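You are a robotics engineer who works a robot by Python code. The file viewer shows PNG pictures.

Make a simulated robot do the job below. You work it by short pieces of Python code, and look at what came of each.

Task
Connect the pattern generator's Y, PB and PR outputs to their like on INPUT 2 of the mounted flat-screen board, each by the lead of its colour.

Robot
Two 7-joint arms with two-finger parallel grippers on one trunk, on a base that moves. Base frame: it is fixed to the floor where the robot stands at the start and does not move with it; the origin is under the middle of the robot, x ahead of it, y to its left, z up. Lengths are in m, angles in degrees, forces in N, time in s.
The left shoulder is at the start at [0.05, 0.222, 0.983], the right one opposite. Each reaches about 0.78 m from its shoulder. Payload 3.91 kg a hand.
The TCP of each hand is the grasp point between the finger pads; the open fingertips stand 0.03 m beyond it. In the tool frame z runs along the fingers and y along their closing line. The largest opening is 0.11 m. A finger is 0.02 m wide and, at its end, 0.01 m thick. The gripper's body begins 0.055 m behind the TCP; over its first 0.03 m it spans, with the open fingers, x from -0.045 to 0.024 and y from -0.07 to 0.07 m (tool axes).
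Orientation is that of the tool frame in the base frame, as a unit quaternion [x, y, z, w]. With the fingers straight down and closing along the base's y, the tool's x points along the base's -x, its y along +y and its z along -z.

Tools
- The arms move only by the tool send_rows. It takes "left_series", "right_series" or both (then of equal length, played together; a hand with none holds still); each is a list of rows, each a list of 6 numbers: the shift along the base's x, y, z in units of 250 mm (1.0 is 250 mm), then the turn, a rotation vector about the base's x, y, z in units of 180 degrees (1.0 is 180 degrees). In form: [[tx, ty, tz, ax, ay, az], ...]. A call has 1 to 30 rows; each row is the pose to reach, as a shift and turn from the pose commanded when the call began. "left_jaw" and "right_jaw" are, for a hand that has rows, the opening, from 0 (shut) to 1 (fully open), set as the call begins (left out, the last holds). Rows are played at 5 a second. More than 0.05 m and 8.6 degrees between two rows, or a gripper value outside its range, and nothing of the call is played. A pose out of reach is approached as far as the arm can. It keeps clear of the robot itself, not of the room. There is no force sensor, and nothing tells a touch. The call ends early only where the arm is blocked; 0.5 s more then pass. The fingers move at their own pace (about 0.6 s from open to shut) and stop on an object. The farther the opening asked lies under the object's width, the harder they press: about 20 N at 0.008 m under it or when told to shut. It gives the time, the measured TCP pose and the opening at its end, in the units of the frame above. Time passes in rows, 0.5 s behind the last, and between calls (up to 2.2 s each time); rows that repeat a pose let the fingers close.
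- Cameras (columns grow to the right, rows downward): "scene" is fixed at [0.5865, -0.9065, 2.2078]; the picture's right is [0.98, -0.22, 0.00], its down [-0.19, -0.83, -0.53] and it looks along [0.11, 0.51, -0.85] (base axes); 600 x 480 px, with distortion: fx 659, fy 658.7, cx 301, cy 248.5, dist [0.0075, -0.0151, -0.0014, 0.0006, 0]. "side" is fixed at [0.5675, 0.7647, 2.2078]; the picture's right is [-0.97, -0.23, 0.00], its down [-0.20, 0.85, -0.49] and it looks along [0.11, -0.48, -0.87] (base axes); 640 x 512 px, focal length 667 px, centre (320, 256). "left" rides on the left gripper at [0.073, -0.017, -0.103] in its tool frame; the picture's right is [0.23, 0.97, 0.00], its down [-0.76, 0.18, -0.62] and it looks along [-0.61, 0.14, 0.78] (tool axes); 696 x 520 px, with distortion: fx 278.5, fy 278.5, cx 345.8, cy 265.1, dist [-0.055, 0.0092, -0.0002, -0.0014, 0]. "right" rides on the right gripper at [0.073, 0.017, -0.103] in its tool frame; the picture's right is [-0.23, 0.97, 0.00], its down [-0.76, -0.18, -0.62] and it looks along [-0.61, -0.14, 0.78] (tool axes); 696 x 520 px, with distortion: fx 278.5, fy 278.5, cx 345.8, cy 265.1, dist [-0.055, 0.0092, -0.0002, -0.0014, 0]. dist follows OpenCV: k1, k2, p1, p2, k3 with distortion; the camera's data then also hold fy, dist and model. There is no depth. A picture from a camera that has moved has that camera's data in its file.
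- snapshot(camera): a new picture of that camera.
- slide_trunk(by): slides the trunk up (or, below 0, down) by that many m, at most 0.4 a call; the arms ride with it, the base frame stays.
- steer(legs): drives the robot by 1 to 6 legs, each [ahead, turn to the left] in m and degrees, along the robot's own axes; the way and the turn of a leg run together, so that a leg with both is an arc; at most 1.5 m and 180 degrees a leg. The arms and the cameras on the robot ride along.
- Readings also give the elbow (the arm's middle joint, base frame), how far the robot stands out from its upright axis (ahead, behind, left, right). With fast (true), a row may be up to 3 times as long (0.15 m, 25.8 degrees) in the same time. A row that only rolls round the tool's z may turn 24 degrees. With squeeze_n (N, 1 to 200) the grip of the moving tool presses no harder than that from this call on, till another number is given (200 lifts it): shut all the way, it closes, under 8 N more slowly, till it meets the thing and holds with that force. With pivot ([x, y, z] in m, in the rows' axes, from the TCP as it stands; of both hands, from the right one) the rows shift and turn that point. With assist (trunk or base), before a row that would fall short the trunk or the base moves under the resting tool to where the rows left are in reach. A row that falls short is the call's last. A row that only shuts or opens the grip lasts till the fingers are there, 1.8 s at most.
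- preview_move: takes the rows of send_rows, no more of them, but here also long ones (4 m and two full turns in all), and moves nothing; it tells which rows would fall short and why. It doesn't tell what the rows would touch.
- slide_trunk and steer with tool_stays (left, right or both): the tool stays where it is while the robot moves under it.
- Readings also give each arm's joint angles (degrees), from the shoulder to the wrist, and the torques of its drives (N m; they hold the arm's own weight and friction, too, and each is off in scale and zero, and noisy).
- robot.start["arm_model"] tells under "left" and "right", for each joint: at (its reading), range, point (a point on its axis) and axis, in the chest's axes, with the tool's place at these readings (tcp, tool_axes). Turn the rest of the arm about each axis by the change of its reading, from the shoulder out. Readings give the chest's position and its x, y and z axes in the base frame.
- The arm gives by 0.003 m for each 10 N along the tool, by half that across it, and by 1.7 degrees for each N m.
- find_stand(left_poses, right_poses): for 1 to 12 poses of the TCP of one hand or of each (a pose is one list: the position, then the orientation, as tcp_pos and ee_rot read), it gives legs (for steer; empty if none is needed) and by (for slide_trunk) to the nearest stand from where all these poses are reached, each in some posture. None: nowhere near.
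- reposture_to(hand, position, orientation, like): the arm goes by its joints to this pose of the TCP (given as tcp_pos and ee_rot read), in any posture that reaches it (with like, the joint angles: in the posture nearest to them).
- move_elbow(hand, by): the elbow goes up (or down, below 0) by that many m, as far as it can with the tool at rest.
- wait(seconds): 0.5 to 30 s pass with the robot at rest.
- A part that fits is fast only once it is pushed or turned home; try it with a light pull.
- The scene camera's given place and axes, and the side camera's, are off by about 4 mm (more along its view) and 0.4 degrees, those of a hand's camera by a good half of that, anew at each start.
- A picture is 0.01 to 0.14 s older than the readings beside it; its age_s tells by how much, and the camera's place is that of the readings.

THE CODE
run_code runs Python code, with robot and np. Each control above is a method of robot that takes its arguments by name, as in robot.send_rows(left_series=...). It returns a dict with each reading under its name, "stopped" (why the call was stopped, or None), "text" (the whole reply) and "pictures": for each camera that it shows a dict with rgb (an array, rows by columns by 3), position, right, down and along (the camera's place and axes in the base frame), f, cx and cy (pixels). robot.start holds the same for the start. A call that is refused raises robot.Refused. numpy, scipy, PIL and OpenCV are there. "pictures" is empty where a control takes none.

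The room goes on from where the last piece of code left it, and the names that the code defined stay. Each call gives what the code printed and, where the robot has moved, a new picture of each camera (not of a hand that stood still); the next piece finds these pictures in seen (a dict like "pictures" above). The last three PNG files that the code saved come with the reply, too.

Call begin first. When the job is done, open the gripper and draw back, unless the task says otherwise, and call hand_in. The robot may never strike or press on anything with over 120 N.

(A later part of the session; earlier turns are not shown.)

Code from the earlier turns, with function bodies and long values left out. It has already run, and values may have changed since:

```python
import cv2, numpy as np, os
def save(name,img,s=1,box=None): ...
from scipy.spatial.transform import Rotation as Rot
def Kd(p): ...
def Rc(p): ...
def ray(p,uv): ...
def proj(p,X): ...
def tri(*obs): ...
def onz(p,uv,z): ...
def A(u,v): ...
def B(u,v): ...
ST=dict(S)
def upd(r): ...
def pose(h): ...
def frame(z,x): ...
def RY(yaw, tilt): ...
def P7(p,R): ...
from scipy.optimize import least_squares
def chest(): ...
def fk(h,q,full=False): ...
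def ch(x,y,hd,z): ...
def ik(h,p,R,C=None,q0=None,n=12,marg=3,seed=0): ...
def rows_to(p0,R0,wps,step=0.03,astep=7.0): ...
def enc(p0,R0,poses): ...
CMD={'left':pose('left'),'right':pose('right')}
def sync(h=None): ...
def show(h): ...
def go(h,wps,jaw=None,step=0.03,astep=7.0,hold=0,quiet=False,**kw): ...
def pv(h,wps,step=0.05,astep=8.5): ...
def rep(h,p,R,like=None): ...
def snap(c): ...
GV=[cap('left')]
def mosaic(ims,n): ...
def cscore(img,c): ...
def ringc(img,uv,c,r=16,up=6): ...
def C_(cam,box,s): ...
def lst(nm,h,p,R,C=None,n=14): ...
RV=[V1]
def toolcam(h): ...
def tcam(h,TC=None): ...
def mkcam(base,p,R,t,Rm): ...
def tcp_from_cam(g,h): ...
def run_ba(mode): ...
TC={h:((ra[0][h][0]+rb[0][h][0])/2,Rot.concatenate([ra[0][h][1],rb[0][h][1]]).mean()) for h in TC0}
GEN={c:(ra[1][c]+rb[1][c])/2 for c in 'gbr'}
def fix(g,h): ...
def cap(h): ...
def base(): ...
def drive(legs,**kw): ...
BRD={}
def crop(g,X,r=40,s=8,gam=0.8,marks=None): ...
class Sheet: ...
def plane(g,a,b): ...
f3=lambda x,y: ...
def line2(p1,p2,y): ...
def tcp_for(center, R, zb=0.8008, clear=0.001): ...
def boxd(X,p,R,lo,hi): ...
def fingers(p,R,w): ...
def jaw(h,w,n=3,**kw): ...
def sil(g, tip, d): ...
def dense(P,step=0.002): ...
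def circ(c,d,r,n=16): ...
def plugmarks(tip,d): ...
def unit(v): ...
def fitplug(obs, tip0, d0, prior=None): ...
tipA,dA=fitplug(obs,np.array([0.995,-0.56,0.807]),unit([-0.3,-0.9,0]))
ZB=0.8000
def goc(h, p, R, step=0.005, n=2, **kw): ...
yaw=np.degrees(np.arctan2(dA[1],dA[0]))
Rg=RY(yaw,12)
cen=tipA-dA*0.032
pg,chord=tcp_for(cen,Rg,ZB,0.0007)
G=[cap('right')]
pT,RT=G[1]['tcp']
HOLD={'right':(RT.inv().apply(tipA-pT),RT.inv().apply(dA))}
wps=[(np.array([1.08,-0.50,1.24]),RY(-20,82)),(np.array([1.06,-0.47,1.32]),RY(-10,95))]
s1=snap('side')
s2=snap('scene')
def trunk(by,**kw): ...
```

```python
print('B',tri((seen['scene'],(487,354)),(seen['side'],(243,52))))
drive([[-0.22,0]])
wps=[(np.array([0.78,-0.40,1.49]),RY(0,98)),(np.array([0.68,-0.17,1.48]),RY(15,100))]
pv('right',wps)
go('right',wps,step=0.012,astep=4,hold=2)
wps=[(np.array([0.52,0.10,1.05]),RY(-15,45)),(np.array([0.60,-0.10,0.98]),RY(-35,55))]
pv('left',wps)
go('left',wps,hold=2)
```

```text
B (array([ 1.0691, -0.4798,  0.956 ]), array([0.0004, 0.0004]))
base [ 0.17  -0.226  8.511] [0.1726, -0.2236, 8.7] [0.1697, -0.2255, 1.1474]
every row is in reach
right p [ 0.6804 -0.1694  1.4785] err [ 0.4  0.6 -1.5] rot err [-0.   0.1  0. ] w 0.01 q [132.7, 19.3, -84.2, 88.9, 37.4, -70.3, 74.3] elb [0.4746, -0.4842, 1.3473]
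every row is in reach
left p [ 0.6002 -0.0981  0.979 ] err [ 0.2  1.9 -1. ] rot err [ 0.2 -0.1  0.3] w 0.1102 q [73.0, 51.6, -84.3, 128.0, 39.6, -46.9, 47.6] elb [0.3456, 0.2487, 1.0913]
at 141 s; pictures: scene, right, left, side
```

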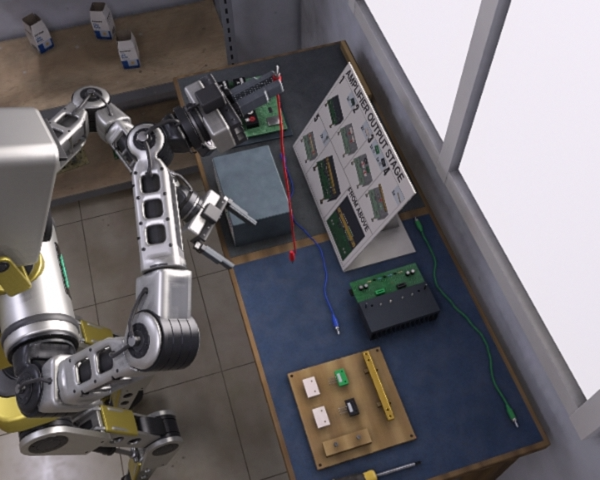

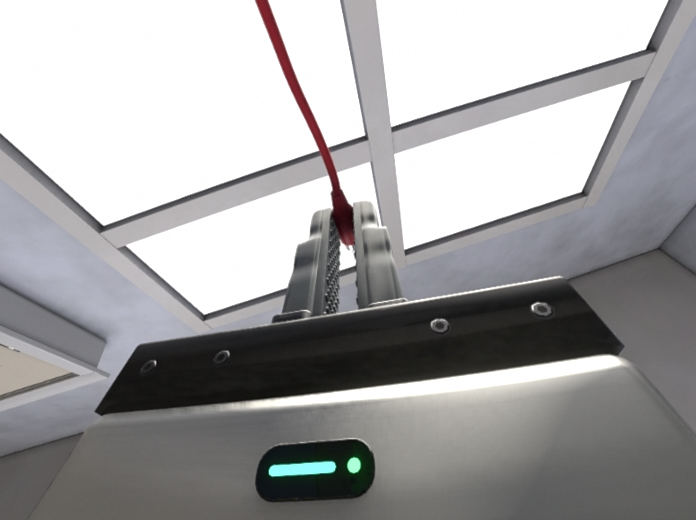

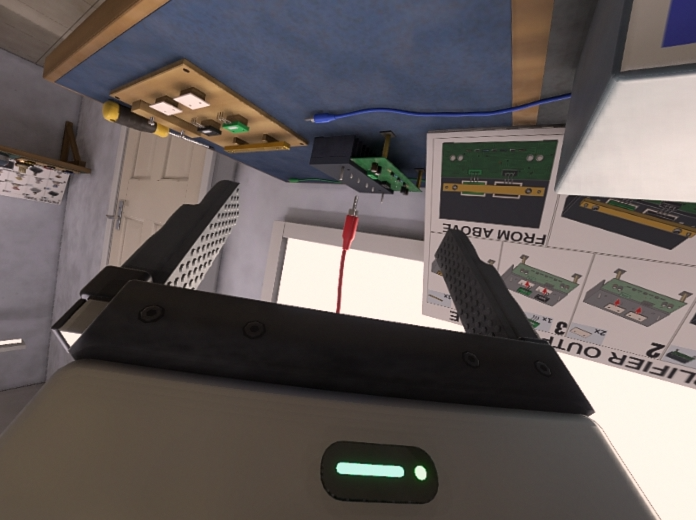

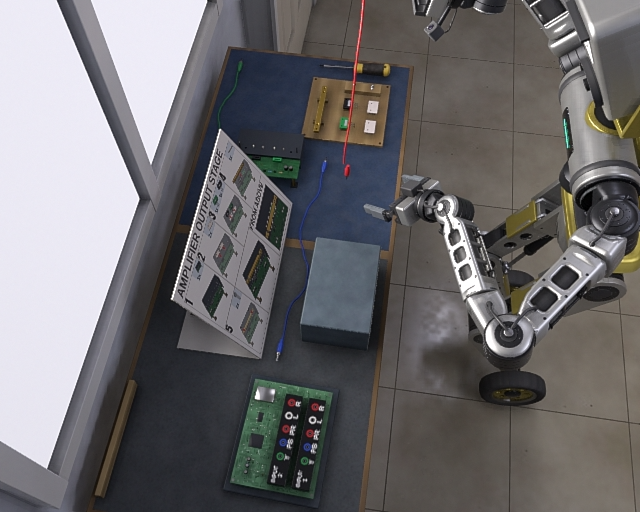

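```python
def blob(g,c,box,th=0.25):
    x0,y0,x1,y1=box;m=(cscore(g['rgb'],c)[y0:y1,x0:x1]>th).astype(np.uint8)
    m=cv2.morphologyEx(m,cv2.MORPH_OPEN,np.ones((6,6),np.uint8))
    ys,xs=np.nonzero(m);return np.array([xs.mean()+x0,ys.mean()+y0]),len(xs)
for i in range(8):
    g=cap('left');print(ST['time'],blob(g,'r',(270,180,430,300)))
upd(robot.wait(seconds=8))
for i in range(6):
    g=cap('left');print(ST['time'],blob(g,'r',(270,180,430,300)))
```

```text
140.8 (array([334.6039, 224.3523]), 457)
140.8 (array([340.6713, 232.2963]), 216)
140.8 (array([339.2832, 225.878 ]), 459)
140.8 (array([332.9148, 227.8222]), 270)
140.8 (array([346.3772, 229.3945]), 289)
140.8 (array([331.9009, 224.4898]), 343)
140.8 (array([345.1648, 229.8535]), 273)
140.8 (array([334.5159, 225.2665]), 409)
159.0 (array([339.0193, 226.7878]), 311)
159.0 (array([338.9647, 226.7917]), 312)
159.0 (array([339.0032, 226.7806]), 310)
159.0 (array([338.9645, 226.7935]), 310)
159.0 (array([339.0032, 226.7806]), 310)
159.0 (array([338.9838, 226.7864]), 309)
at 159 s; pictures: scene, side
```

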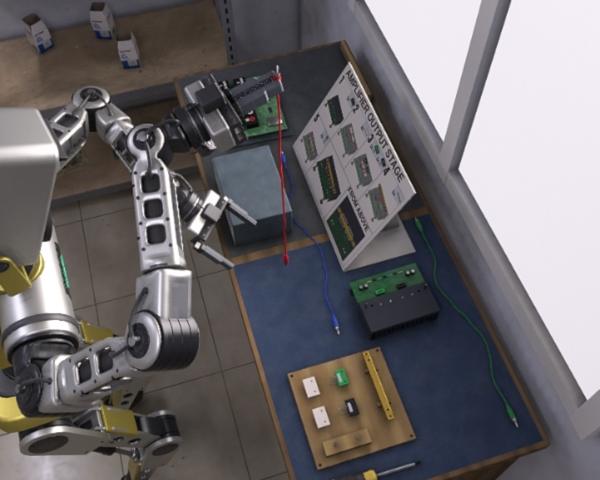

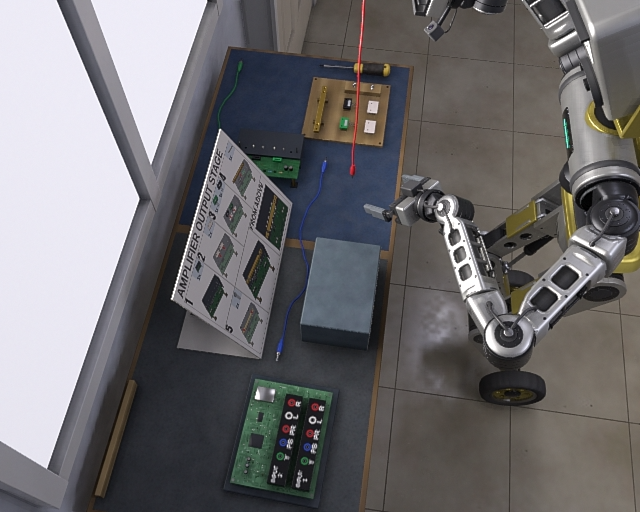

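```python
Xb,_=tri((seen['scene'],(286,260)),(seen['side'],(352,171)),(g,(339,227)));print(Xb,_)
Q=[]
for yaw in (-65,-30,5):
    R=RY(yaw,45);p=Xb-R.apply([0,0,0.02])-0.05*np.array([np.cos(np.radians(yaw)),np.sin(np.radians(yaw)),0])
    r=go('left',(p,R),hold=2)
    if r['stopped']: break
    upd(robot.wait(seconds=2));Q.append(cap('left'))
sh=Sheet('a.png',Q,Xb-[0,0,0.006],r=60,sc=4)
```

```text
[ 0.7146 -0.17    0.9551] [0.003  0.0029 0.0026]
left p [ 0.6872 -0.1108  0.9696] err [-0.3  1.1  0.3] rot err [-0.2 -0.1  0.1] w 0.1102 q [82.0, 36.1, -86.8, 88.4, 104.2, -47.2, -29.7] elb [0.4116, 0.1955, 1.1142]
left p [ 0.6599 -0.1376  0.9686] err [ 0.8  0.3 -0.7] rot err [ 0.2 -0.  -0.2] w 0.1102 q [88.2, 33.9, -96.0, 110.4, 52.0, -51.4, 52.0] elb [0.4218, 0.1876, 1.1332]
left p [ 0.6507 -0.1749  0.969 ] err [-0.   0.7 -0.3] rot err [0.1 0.  0.5] w 0.1102 q [85.7, 14.1, -94.1, 106.6, 39.4, -87.1, 92.5] elb [0.4689, 0.096, 1.1227]
at 170 s; pictures: scene, left, side, a.png
```

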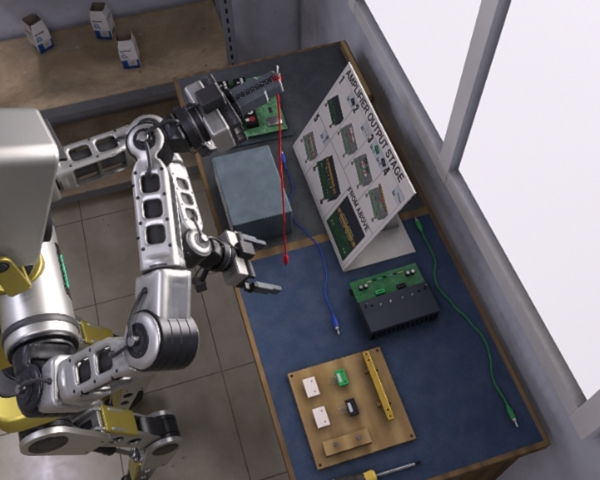

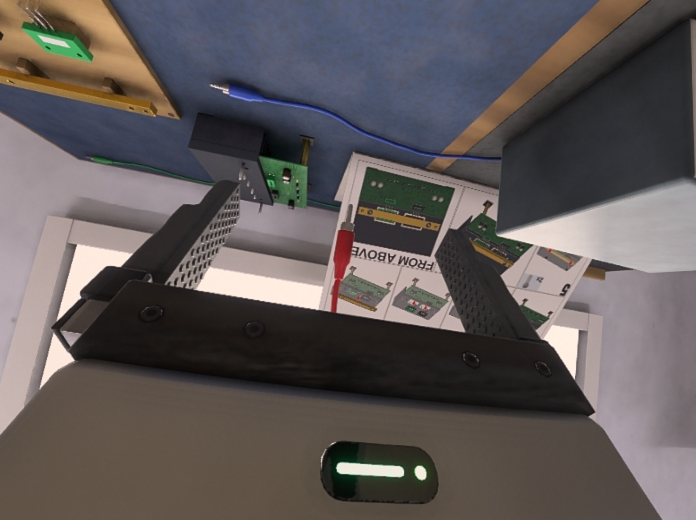

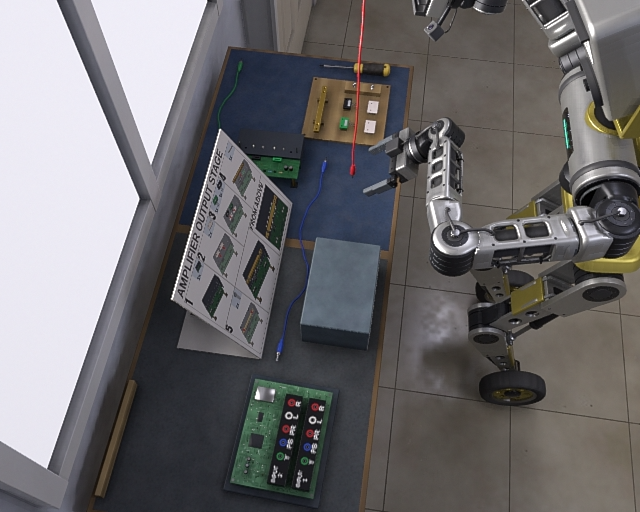

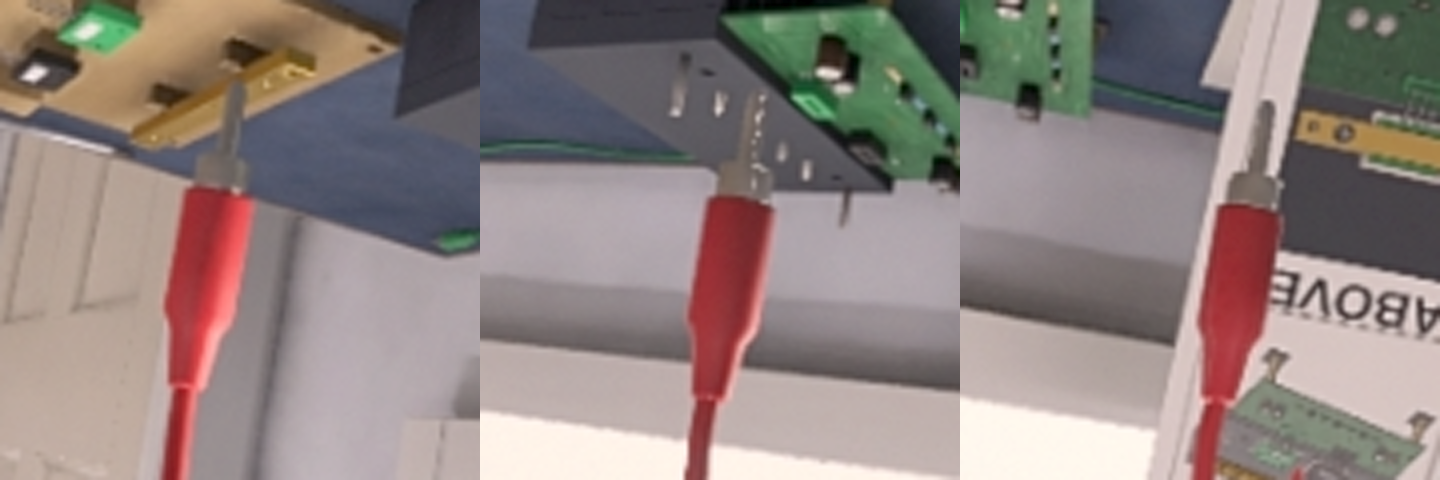

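```python
obs=[(*sh(239,83),0),(*sh(1268,100),0),(*sh(219,194),0.020),(*sh(741,204),0.020),(*sh(1250,208),0.020),(*sh(186,386),0.052),(*sh(709,399),0.052),(*sh(1218,400),0.052)]
tipB,dB=fitplug(obs,Xb-[0,0,0.03],np.array([0,0,-1.]));print(tipB,dB)
sh=Sheet('a.png',Q,Xb-[0,0,0.006],r=60,sc=4,marks=plugmarks(tipB,dB))
def grasp_hang(tip,d,yaw,ang=45,s0=0.0215):
    R0=RY(yaw,ang);ax=np.cross([0,0,-1.],d);R=Rot.from_rotvec(unit(ax)*np.arcsin(np.linalg.norm(ax)))*R0
    return tip-d*s0-R.apply([0.0095,0,0.029]),R
pB,RB=grasp_hang(tipB,dB,-20);u=unit(RB.apply([0,0,1])*[1,1,0])
go('left',(pB-u*0.05,RB),jaw=0.05/0.11)
goc('left',pB,RB,step=0.01)
upd(robot.wait(seconds=1.5));g=cap('left');print(g['tcp'][0]-pB)
sh2=Sheet('b.png',[g],tipB-dB*0.026,r=80,sc=5,marks=plugmarks(tipB,dB))
```

```text
resid px [ 0.2 -0.2  0.2 -0.5  0.3  0.8 -0.7 -0.9  0.1  1.   0.3  0.7 -0.4 -1.2  0.5  0.4]
[ 0.7056 -0.1643  0.9244] [ 0.0013 -0.0066 -1.    ]
left p [ 0.6468 -0.1422  0.9743] err [ 1.1 -0.3  1.3] rot err [0.1 0.2 0.2] w 0.0501 q [86.5, 31.5, -94.1, 114.8, 44.1, -62.9, 66.9] elb [0.4251, 0.1751, 1.1288]
left p [ 0.6922 -0.1591  0.9724] err [-0.7  0.9 -0.2] rot err [0.2 0.3 0.3] w 0.0501 q [86.8, 24.9, -93.9, 102.3, 47.3, -58.9, 62.1] elb [0.447, 0.1507, 1.1307]
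[-0.0002  0.0002 -0.0001]
at 175 s; pictures: scene, left, side, a.png, b.png
```

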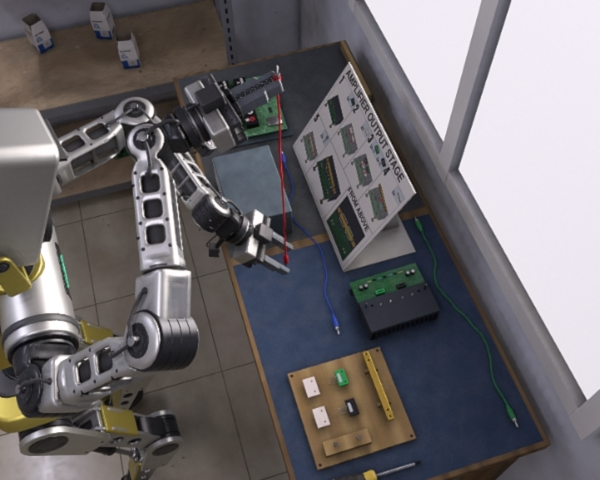

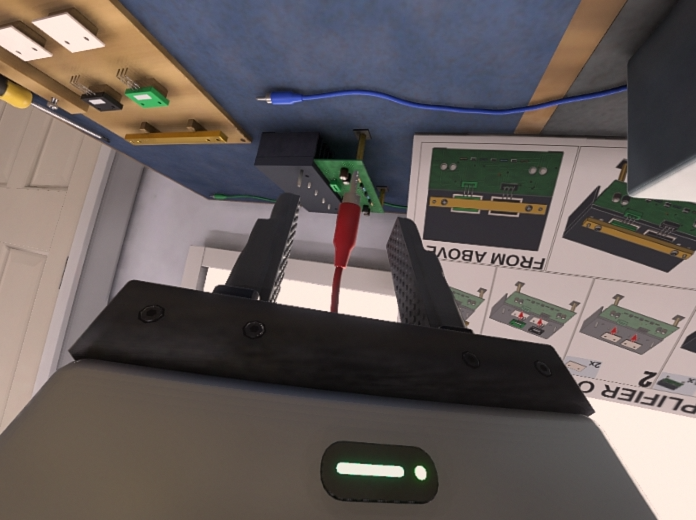

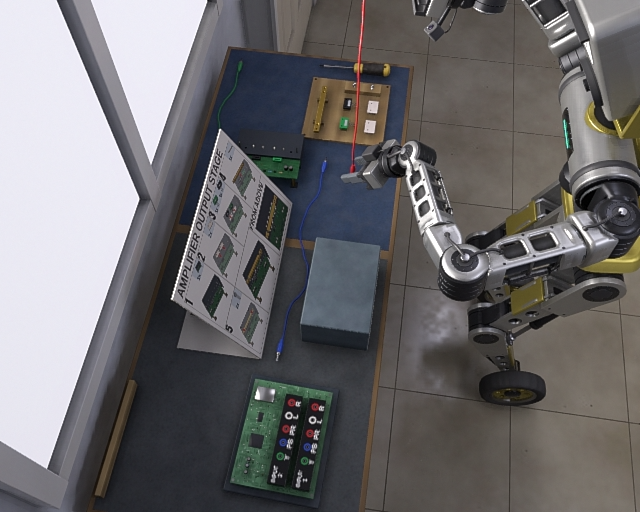

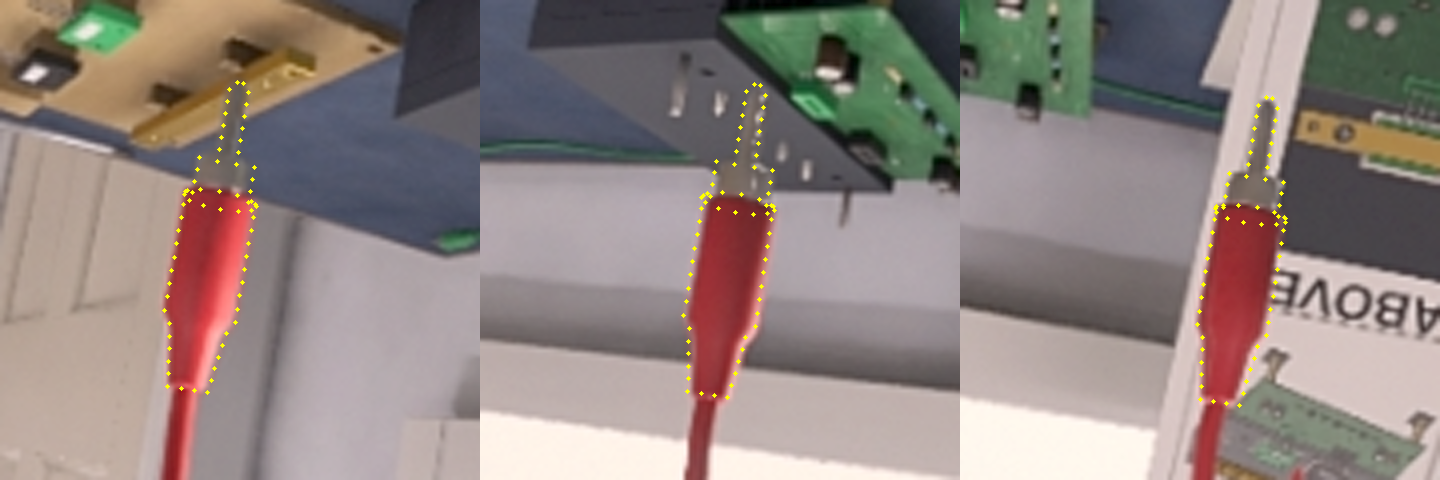

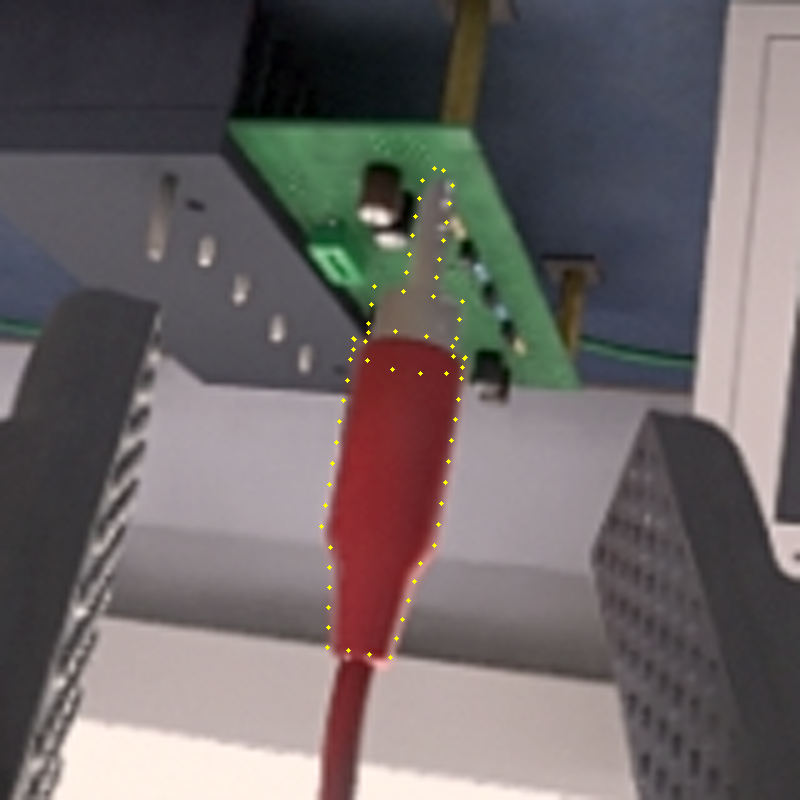

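```python
go('left',(CMD['left'][0]+[0,0,0.0008],RB),hold=1)
jaw('left',0.02);jaw('left',0,n=6,squeeze_n=10);jaw('left',0,n=4,squeeze_n=200)
gB=cap('left');pT,RT=gB['tcp'];HOLD['left']=(RT.inv().apply(tipB+[0,0,0.0007]-pT),RT.inv().apply(dB));HOLD['left'][0][1]=0;print(HOLD)
def held(h,g=None):
    p,R=g['tcp'] if g is not None else pose(h)
    return p+R.apply(HOLD[h][0]),R.apply(HOLD[h][1])
t,d=held('left',gB);sh2=Sheet('b.png',[gB],t-d*0.026,r=60,sc=6,marks=plugmarks(t,d))
go('right',([0.68,-0.22,1.44],RY(15,95)),step=0.015)
go('left',([0.66,-0.03,1.12],RY(-20,45)),step=0.015)
wps=[(np.array([0.68,-0.30,1.30]),RY(20,70)),(np.array([0.68,-0.28,1.18]),RY(30,45))]
pv('right',wps)
go('right',wps,step=0.015,astep=4,hold=2)
```

```text
left p [ 0.6926 -0.1592  0.9739] err [-0.3  0.8  0.5] rot err [0.2 0.3 0.3] w 0.0501 q [86.9, 24.9, -93.8, 102.3, 47.5, -59.0, 62.0] elb [0.447, 0.1507, 1.1307]
w 0.0202
w 0.0108
w 0.0102
{'right': (array([-0.0317,  0.    ,  0.0339]), array([-0.9813,  0.0014,  0.1925])), 'left': (array([0.0246, 0.    , 0.044 ]), array([ 0.7043, -0.0022,  0.7098]))}
right p [ 0.6796 -0.2201  1.4401] err [-0.4 -0.1  0.1] rot err [-0.1  0.2  0. ] w 0.0103 q [131.9, 30.0, -85.2, 100.5, 42.3, -71.4, 74.2] elb [0.4693, -0.5402, 1.3303]
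left p [ 0.6608 -0.0296  1.1203] err [0.8 0.4 0.3] rot err [-0.2  0.2  0.3] w 0.0102 q [103.2, 48.5, -85.3, 111.1, 76.2, -64.0, 40.1] elb [0.3588, 0.2376, 1.1978]
every row is in reach
right p [ 0.6804 -0.2812  1.1813] err [ 0.4 -1.2  1.3] rot err [-0.1 -0.2  0. ] w 0.0103 q [117.0, 47.3, -89.6, 111.1, 82.4, -69.9, 47.5] elb [0.4735, -0.6099, 1.2457]
at 189 s; pictures: scene, right, left, side, b.png
```

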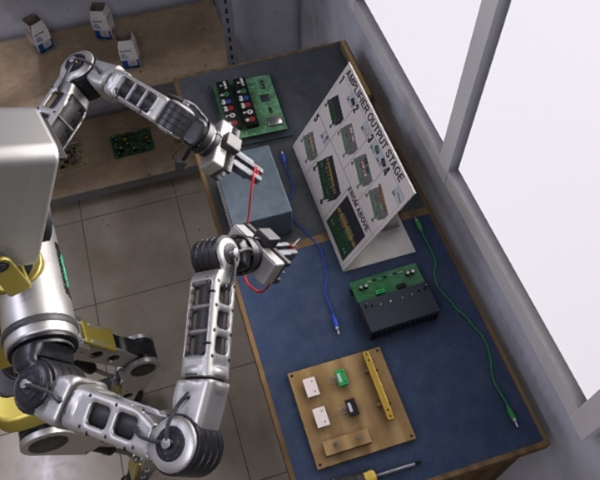

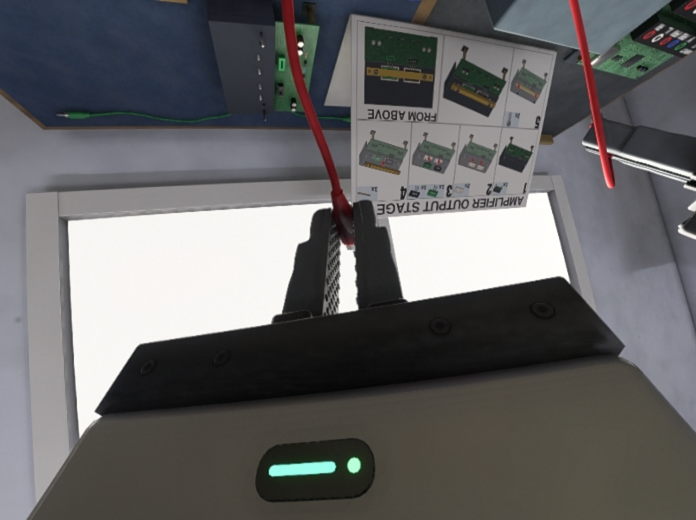

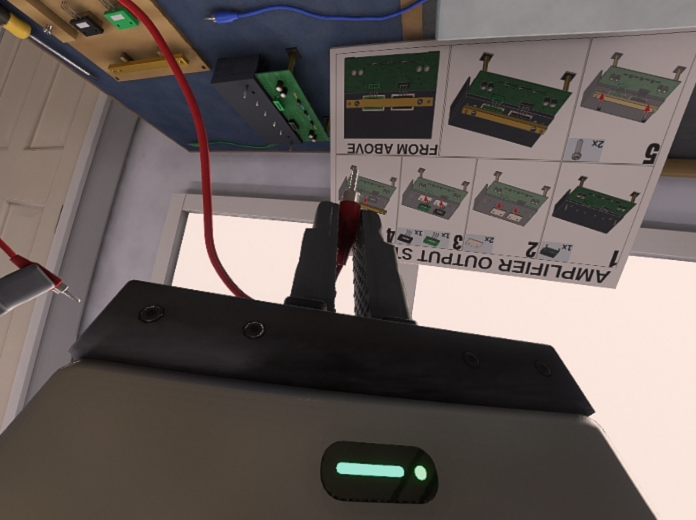

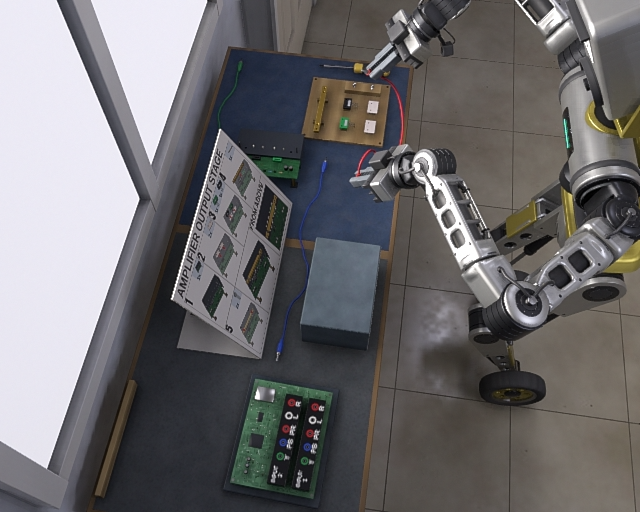

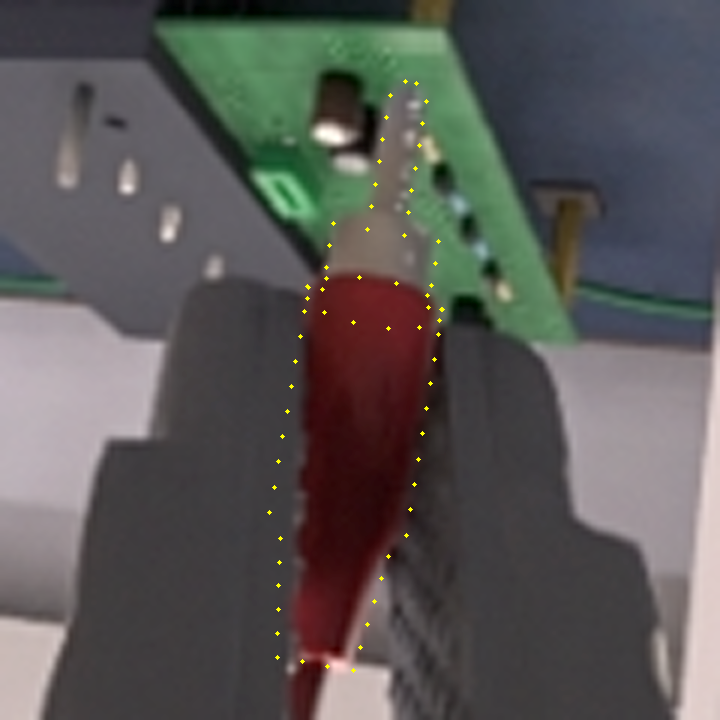

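```python
go('right',([0.66,-0.27,1.18],RY(30,45)),quiet=True)
go('left',([0.63,-0.02,1.16],RY(-10,45)),quiet=True)
drive([[0,-94],[-0.43,0]])
b=base();drive([[0,8-b[2]]])
show('left');show('right')
```

```text
base [  0.128   0.197 -84.33 ] [0.1281, 0.1979, -84.3] [0.1281, 0.1967, 1.1493]
base [0.128 0.197 7.129] [0.1295, 0.2, 7.1] [0.1281, 0.1969, 1.1493]
left p [0.5927 0.3943 1.1594] err [0. 0. 0.] rot err [0. 0. 0.] w 0.0102 q [109.1, 49.6, -82.7, 116.4, 76.2, -74.7, 52.3] elb [0.3181, 0.6584, 1.2191]
right p [0.6184 0.1408 1.1796] err [0. 0. 0.] rot err [0. 0. 0.] w 0.0093 q [117.4, 46.6, -88.8, 114.8, 81.6, -71.2, 51.9] elb [0.4249, -0.1955, 1.2489]
at 202 s; pictures: scene, right, left, side
```

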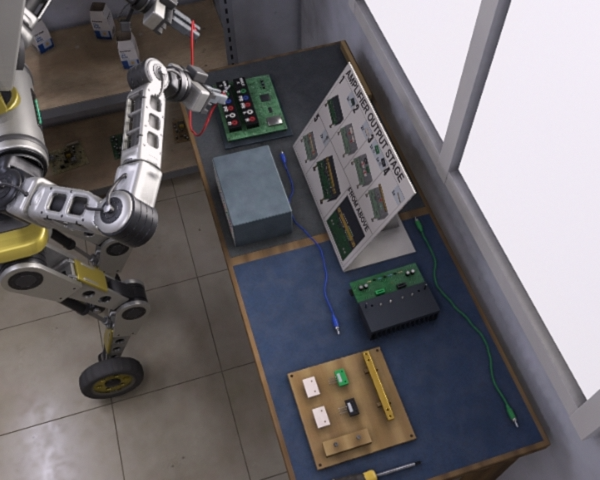

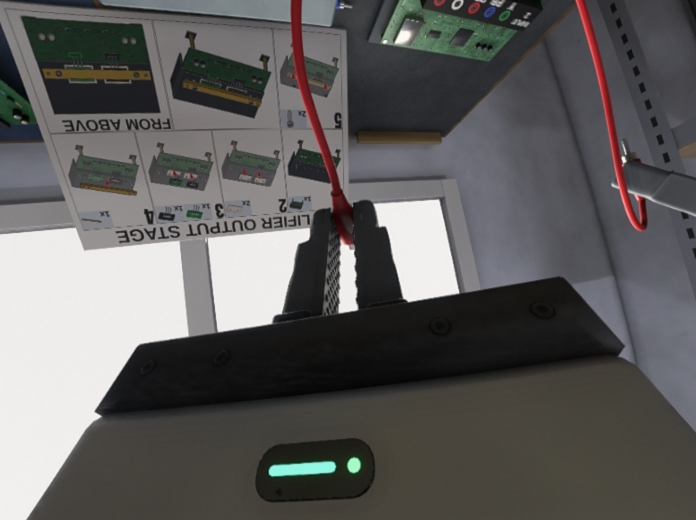

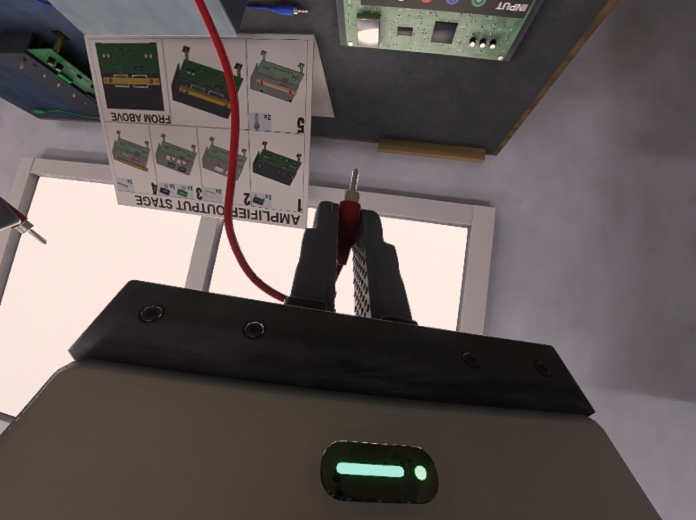

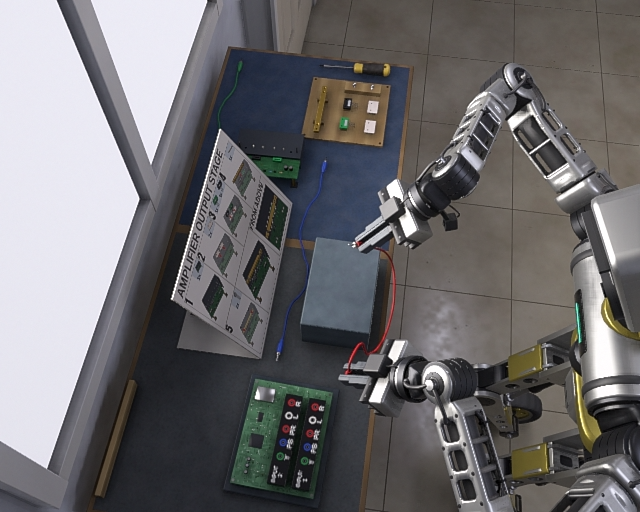

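```python
gA0=G[2];gA=cap('right');print(ST['right_grip_width'])
def heldmarks(h):
    def f(g):
        t,d=held(h,g if g.get('hand')==h else None);return plugmarks(t,d)(g)
    return f
sh=Sheet('a.png',[gA0,gA],lambda g:g['tcp'][0]+g['tcp'][1].apply([0,0,0.025]),r=45,sc=8,marks=heldmarks('right'))
```

```text
0.0093
at 202 s; pictures: a.png
```

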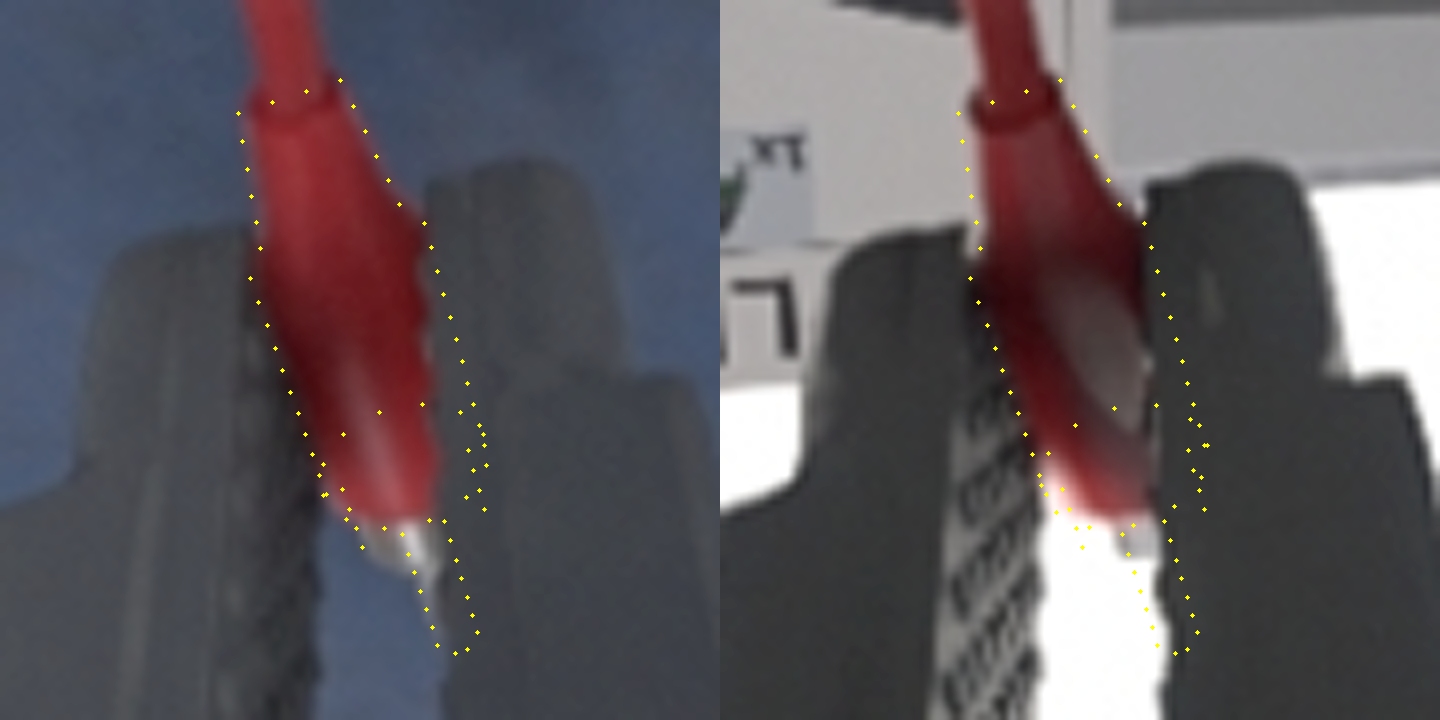

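```python
def hand_boxes(h,w=0.012):
    s=-1 if h=='left' else 1
    return [([-0.01,-w/2-0.01,0.005],[0.01,w/2+0.01,0.03]),([-0.01,-w/2-0.018,-0.055],[0.01,w/2+0.018,0.005]),([-0.025,-0.073,-0.125],[0.025,0.073,-0.055]),([-0.045,-0.03,-0.11],[-0.025,0.03,-0.055]),
            ([-0.048,-0.048,-0.24],[0.048,0.048,-0.12]),([0.058,s*0.017-0.02,-0.135],[0.1,s*0.017+0.02,-0.09])]
def box_pts(lo,hi,st=0.008):
    ax=[np.linspace(a,b,max(2,int((b-a)/st)+1)) for a,b in zip(lo,hi)]
    P=np.stack(np.meshgrid(*ax,indexing='ij'),-1).reshape(-1,3)
    return P[(np.isclose(P,lo)|np.isclose(P,hi)).any(1)]
def hand_pts(h,p,R,w=0.012): return np.array(p)+R.apply(np.vstack([box_pts(*b) for b in hand_boxes(h,w)]))
def dist_box(P,p,R,lo,hi):
    q=R.inv().apply(P-np.array(p));return np.linalg.norm(q-np.clip(q,lo,hi),axis=1).min()
Rz=lambda a:Rot.from_euler('z',a,degrees=True)
STAT={'gen':([0.6065,-0.0102,0.8],Rz(3.9),[0,0,0],[0.148,0.216,0.102]),'bench':([0.575,0,0],Rz(4.9),[0,-0.68,0.7],[0.55,0.61,0.8]),
      'board':([0.7198,0.4264,0.8],Rz(2.4),[-0.09,-0.1,0],[0.085,0.13,0.041]),
      'stand':([0.858,-0.146,0.8],Rz(4.9)*Rot.from_euler('y',30,degrees=True),[-0.003,0,0],[0.01,0.425,0.305]),
      'amp':([1.0344,-0.3111,0.8],Rz(4.9),[-0.18,0,0],[0,0.115,0.067])}
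def clear(L=None,Rr=None,wl=0.012,wr=0.012):
    L=L or CMD['left'];Rr=Rr or CMD['right'];PL=hand_pts('left',*L,wl);PR=hand_pts('right',*Rr,wr)
    o={'hands':min(dist_box(PL,*Rr,*b) for b in hand_boxes('right',wr))}
    for k,b in STAT.items():
        for nm,P in (('L',PL),('R',PR)):
            d=dist_box(P,*b)
            if d<0.05: o[nm+k]=d
    print({k:round(float(v),3) for k,v in o.items()})
GD=unit(np.cross(GEN['g']-GEN['r'],[0,0,1]));GD[2]=0;GYAW=np.degrees(np.arctan2(GD[1],GD[0]));print(GD,GYAW)
def pose_for(h,tip,d,Rnom):
    t,dt=HOLD[h];dn=Rnom.apply(dt);ax=np.cross(dn,d);n=np.linalg.norm(ax)
    R=(Rot.from_rotvec(ax/n*np.arcsin(n)) if n>1e-9 else Rot.identity())*Rnom
    return np.array(tip)-R.apply(t),R
DN=np.array([0,0,-1.])
PRi=pose_for('right',GEN['r']+GD*0.014,GD,RY(GYAW,12));PLo=(np.array([0.53,0.22,0.89]),RY(-65,30))
PLi=pose_for('left',BRD['r']+DN*0.014,DN,RY(2.4,45));PRo=(np.array([0.70,0.31,0.92]),RY(75,25))
clear(PLo,PRi);clear(PLi,PRo)
b=base()
for z in (1.148,1.0):
    C=ch(b[0],b[1],b[2],z);print('z',z)
    for nm,h,P in (('Ri','right',PRi),('Lo','left',PLo),('Li','left',PLi),('Ro','right',PRo)):
        print('  ',nm,[(s[0],round(s[1]),s[2]) for s in ik(h,*P,C,q0=ST[h+'_joint angles'],n=1)])
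```

```text
[0.9976 0.0689 0.    ] 3.9516071296043664
{'hands': 0.036, 'Lgen': 0.037, 'Rgen': 0.009, 'Rbench': 0.03}
{'hands': 0.022, 'Lbench': 0.047, 'Lboard': 0.006, 'Rboard': 0.048}
z 1.148
   Ri [(array([ 77.,  43., -93., 111.,  66., -79.,  74.]), 33, array([ 0.4505, -0.1782,  1.0937]))]
   Lo [(array([ 66.,  28., -82., 109.,  65., -64.,   8.]), 35, array([0.3843, 0.5745, 1.0413]))]
   Li [(array([ 62.,  36., -75.,  89.,  30., -59.,  58.]), 55, array([0.3544, 0.6077, 1.0324]))]
   Ro [(array([ 82.,   6., -86.,  55.,  90., -64., -22.]), 29, array([0.4995, 0.0068, 1.1056]))]
z 1.0
   Ri [(array([105.,  44., -99., 114.,  90., -84.,  73.]), 30, array([ 0.4481, -0.1811,  1.0567]))]
   Lo [(array([ 93.,  28., -82., 111.,  89., -68.,  12.]), 33, array([0.4044, 0.579 , 1.0147]))]
   Li [(array([ 84.,  39., -79.,  96.,  50., -70.,  56.]), 45, array([0.3705, 0.6234, 0.9769]))]
   Ro [(array([ 97.,   5., -82.,  52.,  99., -77., -20.]), 28, array([0.4996, 0.013 , 1.038 ]))]
at 202 s; pictures: none, as the robot has not moved
```

```python
def go2(L,Rr,step=0.02,astep=6,hold=2,**kw):
    (pl,Rl),(pr,Rr0)=CMD['left'],CMD['right']
    n=max(len(rows_to(pl,Rl,[L],step,astep)),len(rows_to(pr,Rr0,[Rr],step,astep)))
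    def seq(p0,R0,T):
        rv=(T[1]*R0.inv()).as_rotvec();return [(p0+(np.array(T[0])-p0)*min(i,n)/n,Rot.from_rotvec(rv*min(i,n)/n)*R0) for i in range(1,n+1+hold)]
    a,b=seq(pl,Rl,L),seq(pr,Rr0,Rr)
    while a:
        r=upd(robot.send_rows(left_series=enc(*CMD['left'],a[:30]),right_series=enc(*CMD['right'],b[:30]),**kw))
        CMD['left'],CMD['right']=a[:30][-1],b[:30][-1];a,b=a[30:],b[30:]
        if r['stopped']: print(r['text']);sync();break
    show('left');show('right');return r
go2(([0.50,0.33,1.10],RY(-30,42)),([0.50,0.09,1.10],RY(10,32)))
go2(([0.49,0.27,0.95],RY(-55,33)),([0.50,0.09,0.92],PRi[1]))
Ppre=pose_for('right',GEN['r']-GD*0.02,GD,RY(GYAW,12));clear(PLo,Ppre)
go2(PLo,Ppre,step=0.01)
gl=cap('left');gr=cap('right')
t,d=held('right',gr)
sh=Sheet('a.png',[gl,gr],t-d*0.01,r=60,sc=6,marks=lambda g:np.vstack([plugmarks(t,d)(g),circ(GEN['r'],GD,0.0075),circ(GEN['b'],GD,0.0075)]))
```

```text
left p [0.4982 0.3277 1.0995] err [-1.8 -2.3 -0.5] rot err [-0.3 -0.  -0.3] w 0.0102 q [103.6, 52.1, -82.1, 136.1, 76.9, -68.9, 52.8] elb [0.314, 0.6691, 1.2001]
right p [0.4993 0.0901 1.0998] err [-0.7  0.1 -0.2] rot err [-0.3  0.  -0.1] w 0.0093 q [120.0, 51.5, -92.0, 139.4, 86.7, -87.4, 85.4] elb [0.4031, -0.2138, 1.2494]
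left p [0.4897 0.2678 0.9502] err [-0.3 -2.2  0.2] rot err [ 0.  -0.3 -0.2] w 0.0102 q [87.3, 41.2, -95.9, 128.4, 67.1, -56.0, 30.9] elb [0.3597, 0.6333, 1.1355]
right p [0.4973 0.0913 0.919 ] err [-2.7  1.3 -1. ] rot err [-0.4  0.1 -0.1] w 0.0093 q [97.0, 46.7, -107.4, 130.7, 74.2, -77.3, 89.4] elb [0.4439, -0.1926, 1.1682]
{'hands': 0.033, 'Lgen': 0.037, 'Rgen': 0.033, 'Rbench': 0.035}
left p [0.5286 0.2179 0.89  ] err [-1.4 -2.1  0. ] rot err [-0.1 -0.1  0.3] w 0.0102 q [83.4, 27.2, -100.5, 109.7, 71.7, -50.2, 15.8] elb [0.4038, 0.5762, 1.1118]
right p [0.5396 0.0957 0.8624] err [-1.3  2.5  0.9] rot err [-0.4 -0.1 -0.1] w 0.01 q [90.7, 42.7, -111.3, 118.8, 68.3, -70.4, 84.7] elb [0.4579, -0.176, 1.143]
at 210 s; pictures: scene, right, left, side, a.png
```

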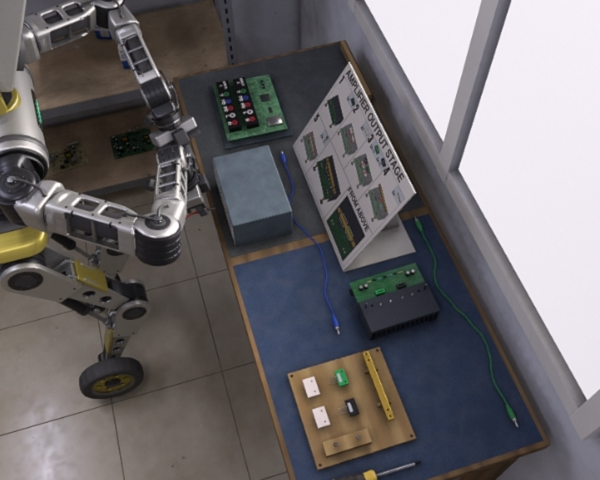

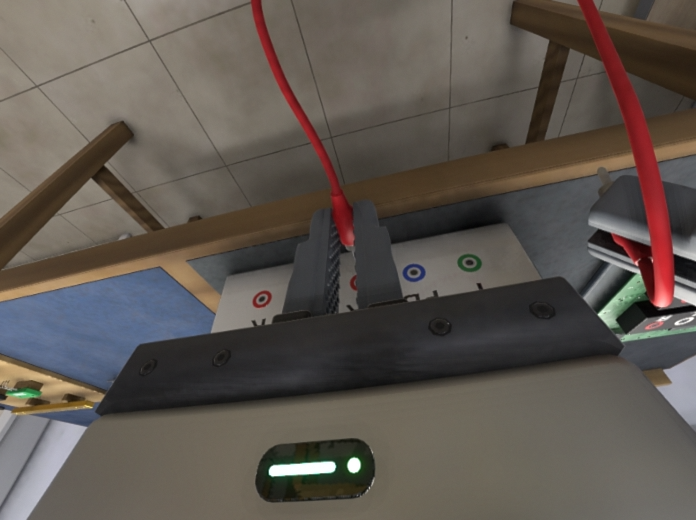

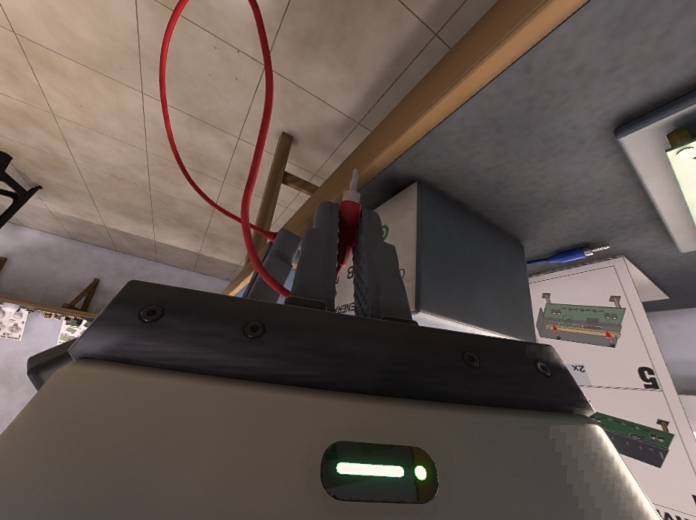

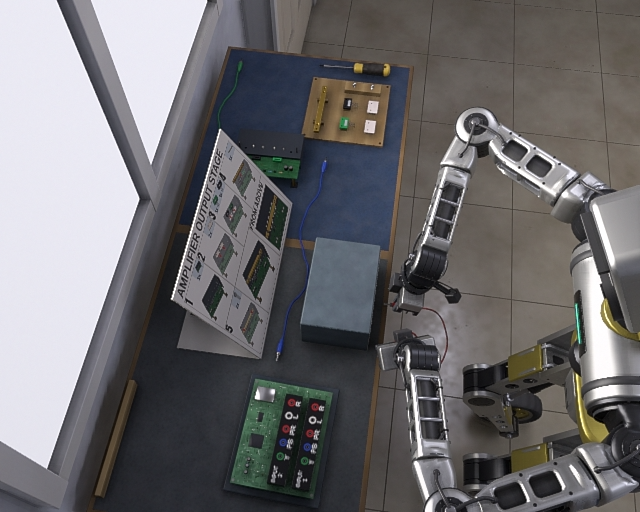

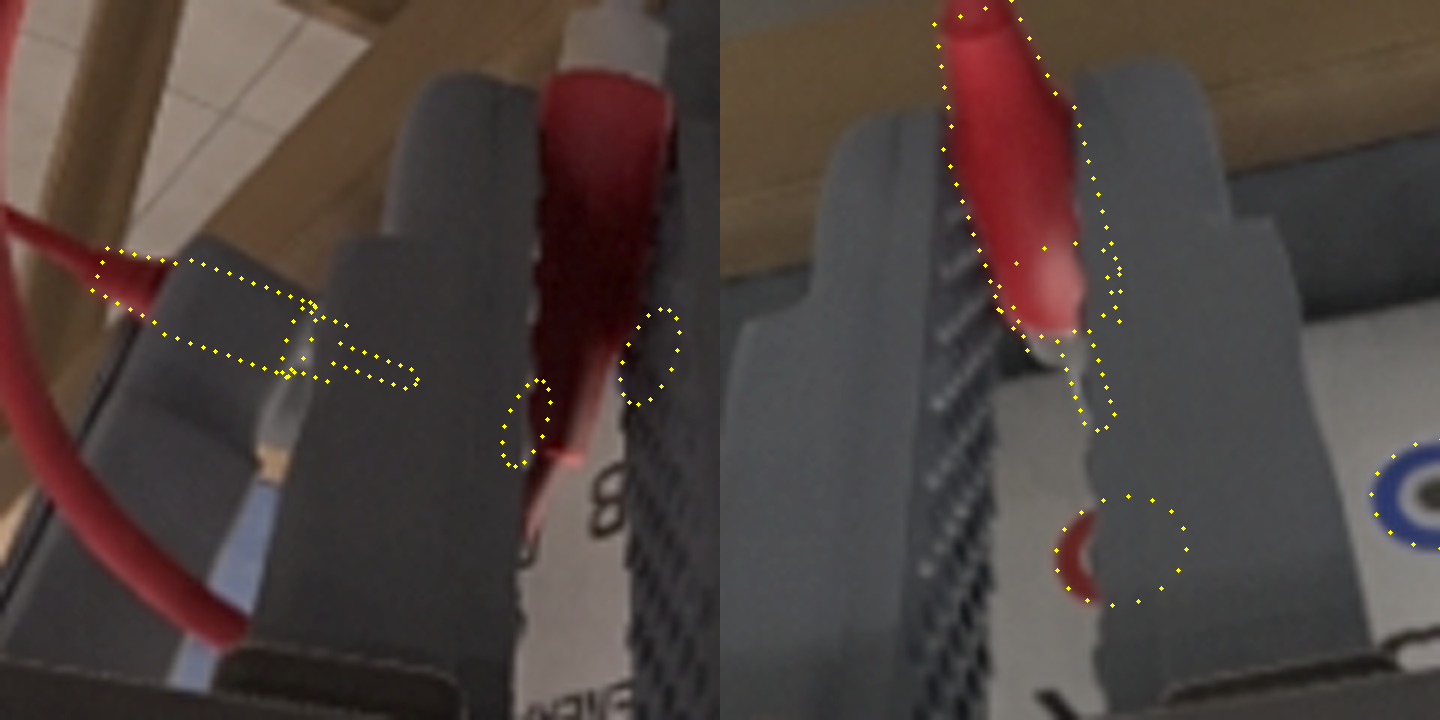

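```python
def look(h,campos,target,pix,y0,t0):
    tc,Rm=TC[h];base_=GV[0] if h=='left' else RV[0]
    def mk(x):
        R=RY(x[0],x[1]);return np.array(campos)-R.apply(tc),R
    s=least_squares(lambda x:proj(mkcam(base_,*mk(x),tc,Rm),target)-pix,[y0,t0]);print('yaw,tilt',s.x);return mk(s.x)
for cp,px in (([0.47,0.27,0.91],(470,230)),([0.48,0.28,0.90],(460,240)),([0.47,0.26,0.90],(480,240))):
    P=look('left',cp,GEN['r'],px,-80,30);print(P[0],np.linalg.norm(cp-GEN['r']));clear(P,PRi);clear(P,Ppre)
for cp,px in (([0.47,0.27,0.91],(200,200)),([0.46,0.26,0.91],(190,200))):
    P=look('left',cp,GEN['r'],px,-30,30);print(P[0],np.linalg.norm(cp-GEN['r']));clear(P,PRi);clear(P,Ppre)
for cp,px in (([0.47,0.27,0.93],(420,150)),([0.48,0.26,0.92],(420,140))):
    P=look('left',cp,GEN['r'],px,-70,40);print(P[0],np.linalg.norm(cp-GEN['r']));clear(P,PRi);clear(P,Ppre)
```

```text
yaw,tilt [-85.8581  41.9971]
[0.4955 0.1494 0.8836] 0.22831515108957584
{'hands': 0.0, 'Lgen': 0.028, 'Rgen': 0.009, 'Rbench': 0.03}
{'hands': 0.0, 'Lgen': 0.028, 'Rgen': 0.033, 'Rbench': 0.035}
yaw,tilt [-87.6854  42.7305]
[0.5017 0.1584 0.8752] 0.22760374051987872
{'hands': 0.0, 'Lgen': 0.02, 'Rgen': 0.009, 'Rbench': 0.03}
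{'hands': 0.0, 'Lgen': 0.02, 'Rgen': 0.033, 'Rbench': 0.035}
yaw,tilt [-86.1806  41.963 ]
[0.4949 0.1393 0.8735] 0.21761043819058673
{'hands': 0.0, 'Lgen': 0.028, 'Rgen': 0.009, 'Rbench': 0.03}
{'hands': 0.0, 'Lgen': 0.028, 'Rgen': 0.033, 'Rbench': 0.035}
yaw,tilt [-30.8847  38.5807]
[0.5818 0.2226 0.8764] 0.22831515108957584
{'hands': 0.002, 'Lgen': 0.0, 'Rgen': 0.009, 'Lbench': 0.047, 'Rbench': 0.03}
{'hands': 0.002, 'Lgen': 0.0, 'Rgen': 0.033, 'Lbench': 0.047, 'Rbench': 0.035}
yaw,tilt [-25.4107  37.8207]
[0.5754 0.2237 0.8748] 0.22679772671499265
{'hands': 0.0, 'Lgen': 0.0, 'Rgen': 0.009, 'Lbench': 0.045, 'Rbench': 0.03}
{'hands': 0.0, 'Lgen': 0.0, 'Rgen': 0.033, 'Lbench': 0.045, 'Rbench': 0.035}
yaw,tilt [-72.2919  52.4885]
[0.5239 0.1562 0.9263] 0.23570680516654938
{'hands': 0.0, 'Rgen': 0.009, 'Rbench': 0.03}
{'hands': 0.0, 'Rgen': 0.033, 'Rbench': 0.035}
yaw,tilt [-72.1399  55.2465]
[0.5343 0.1463 0.9223] 0.21889776484253684
{'hands': 0.0, 'Lgen': 0.037, 'Rgen': 0.009, 'Rbench': 0.03}
{'hands': 0.0, 'Lgen': 0.037, 'Rgen': 0.033, 'Rbench': 0.035}
at 210 s; pictures: none, as the robot has not moved
```

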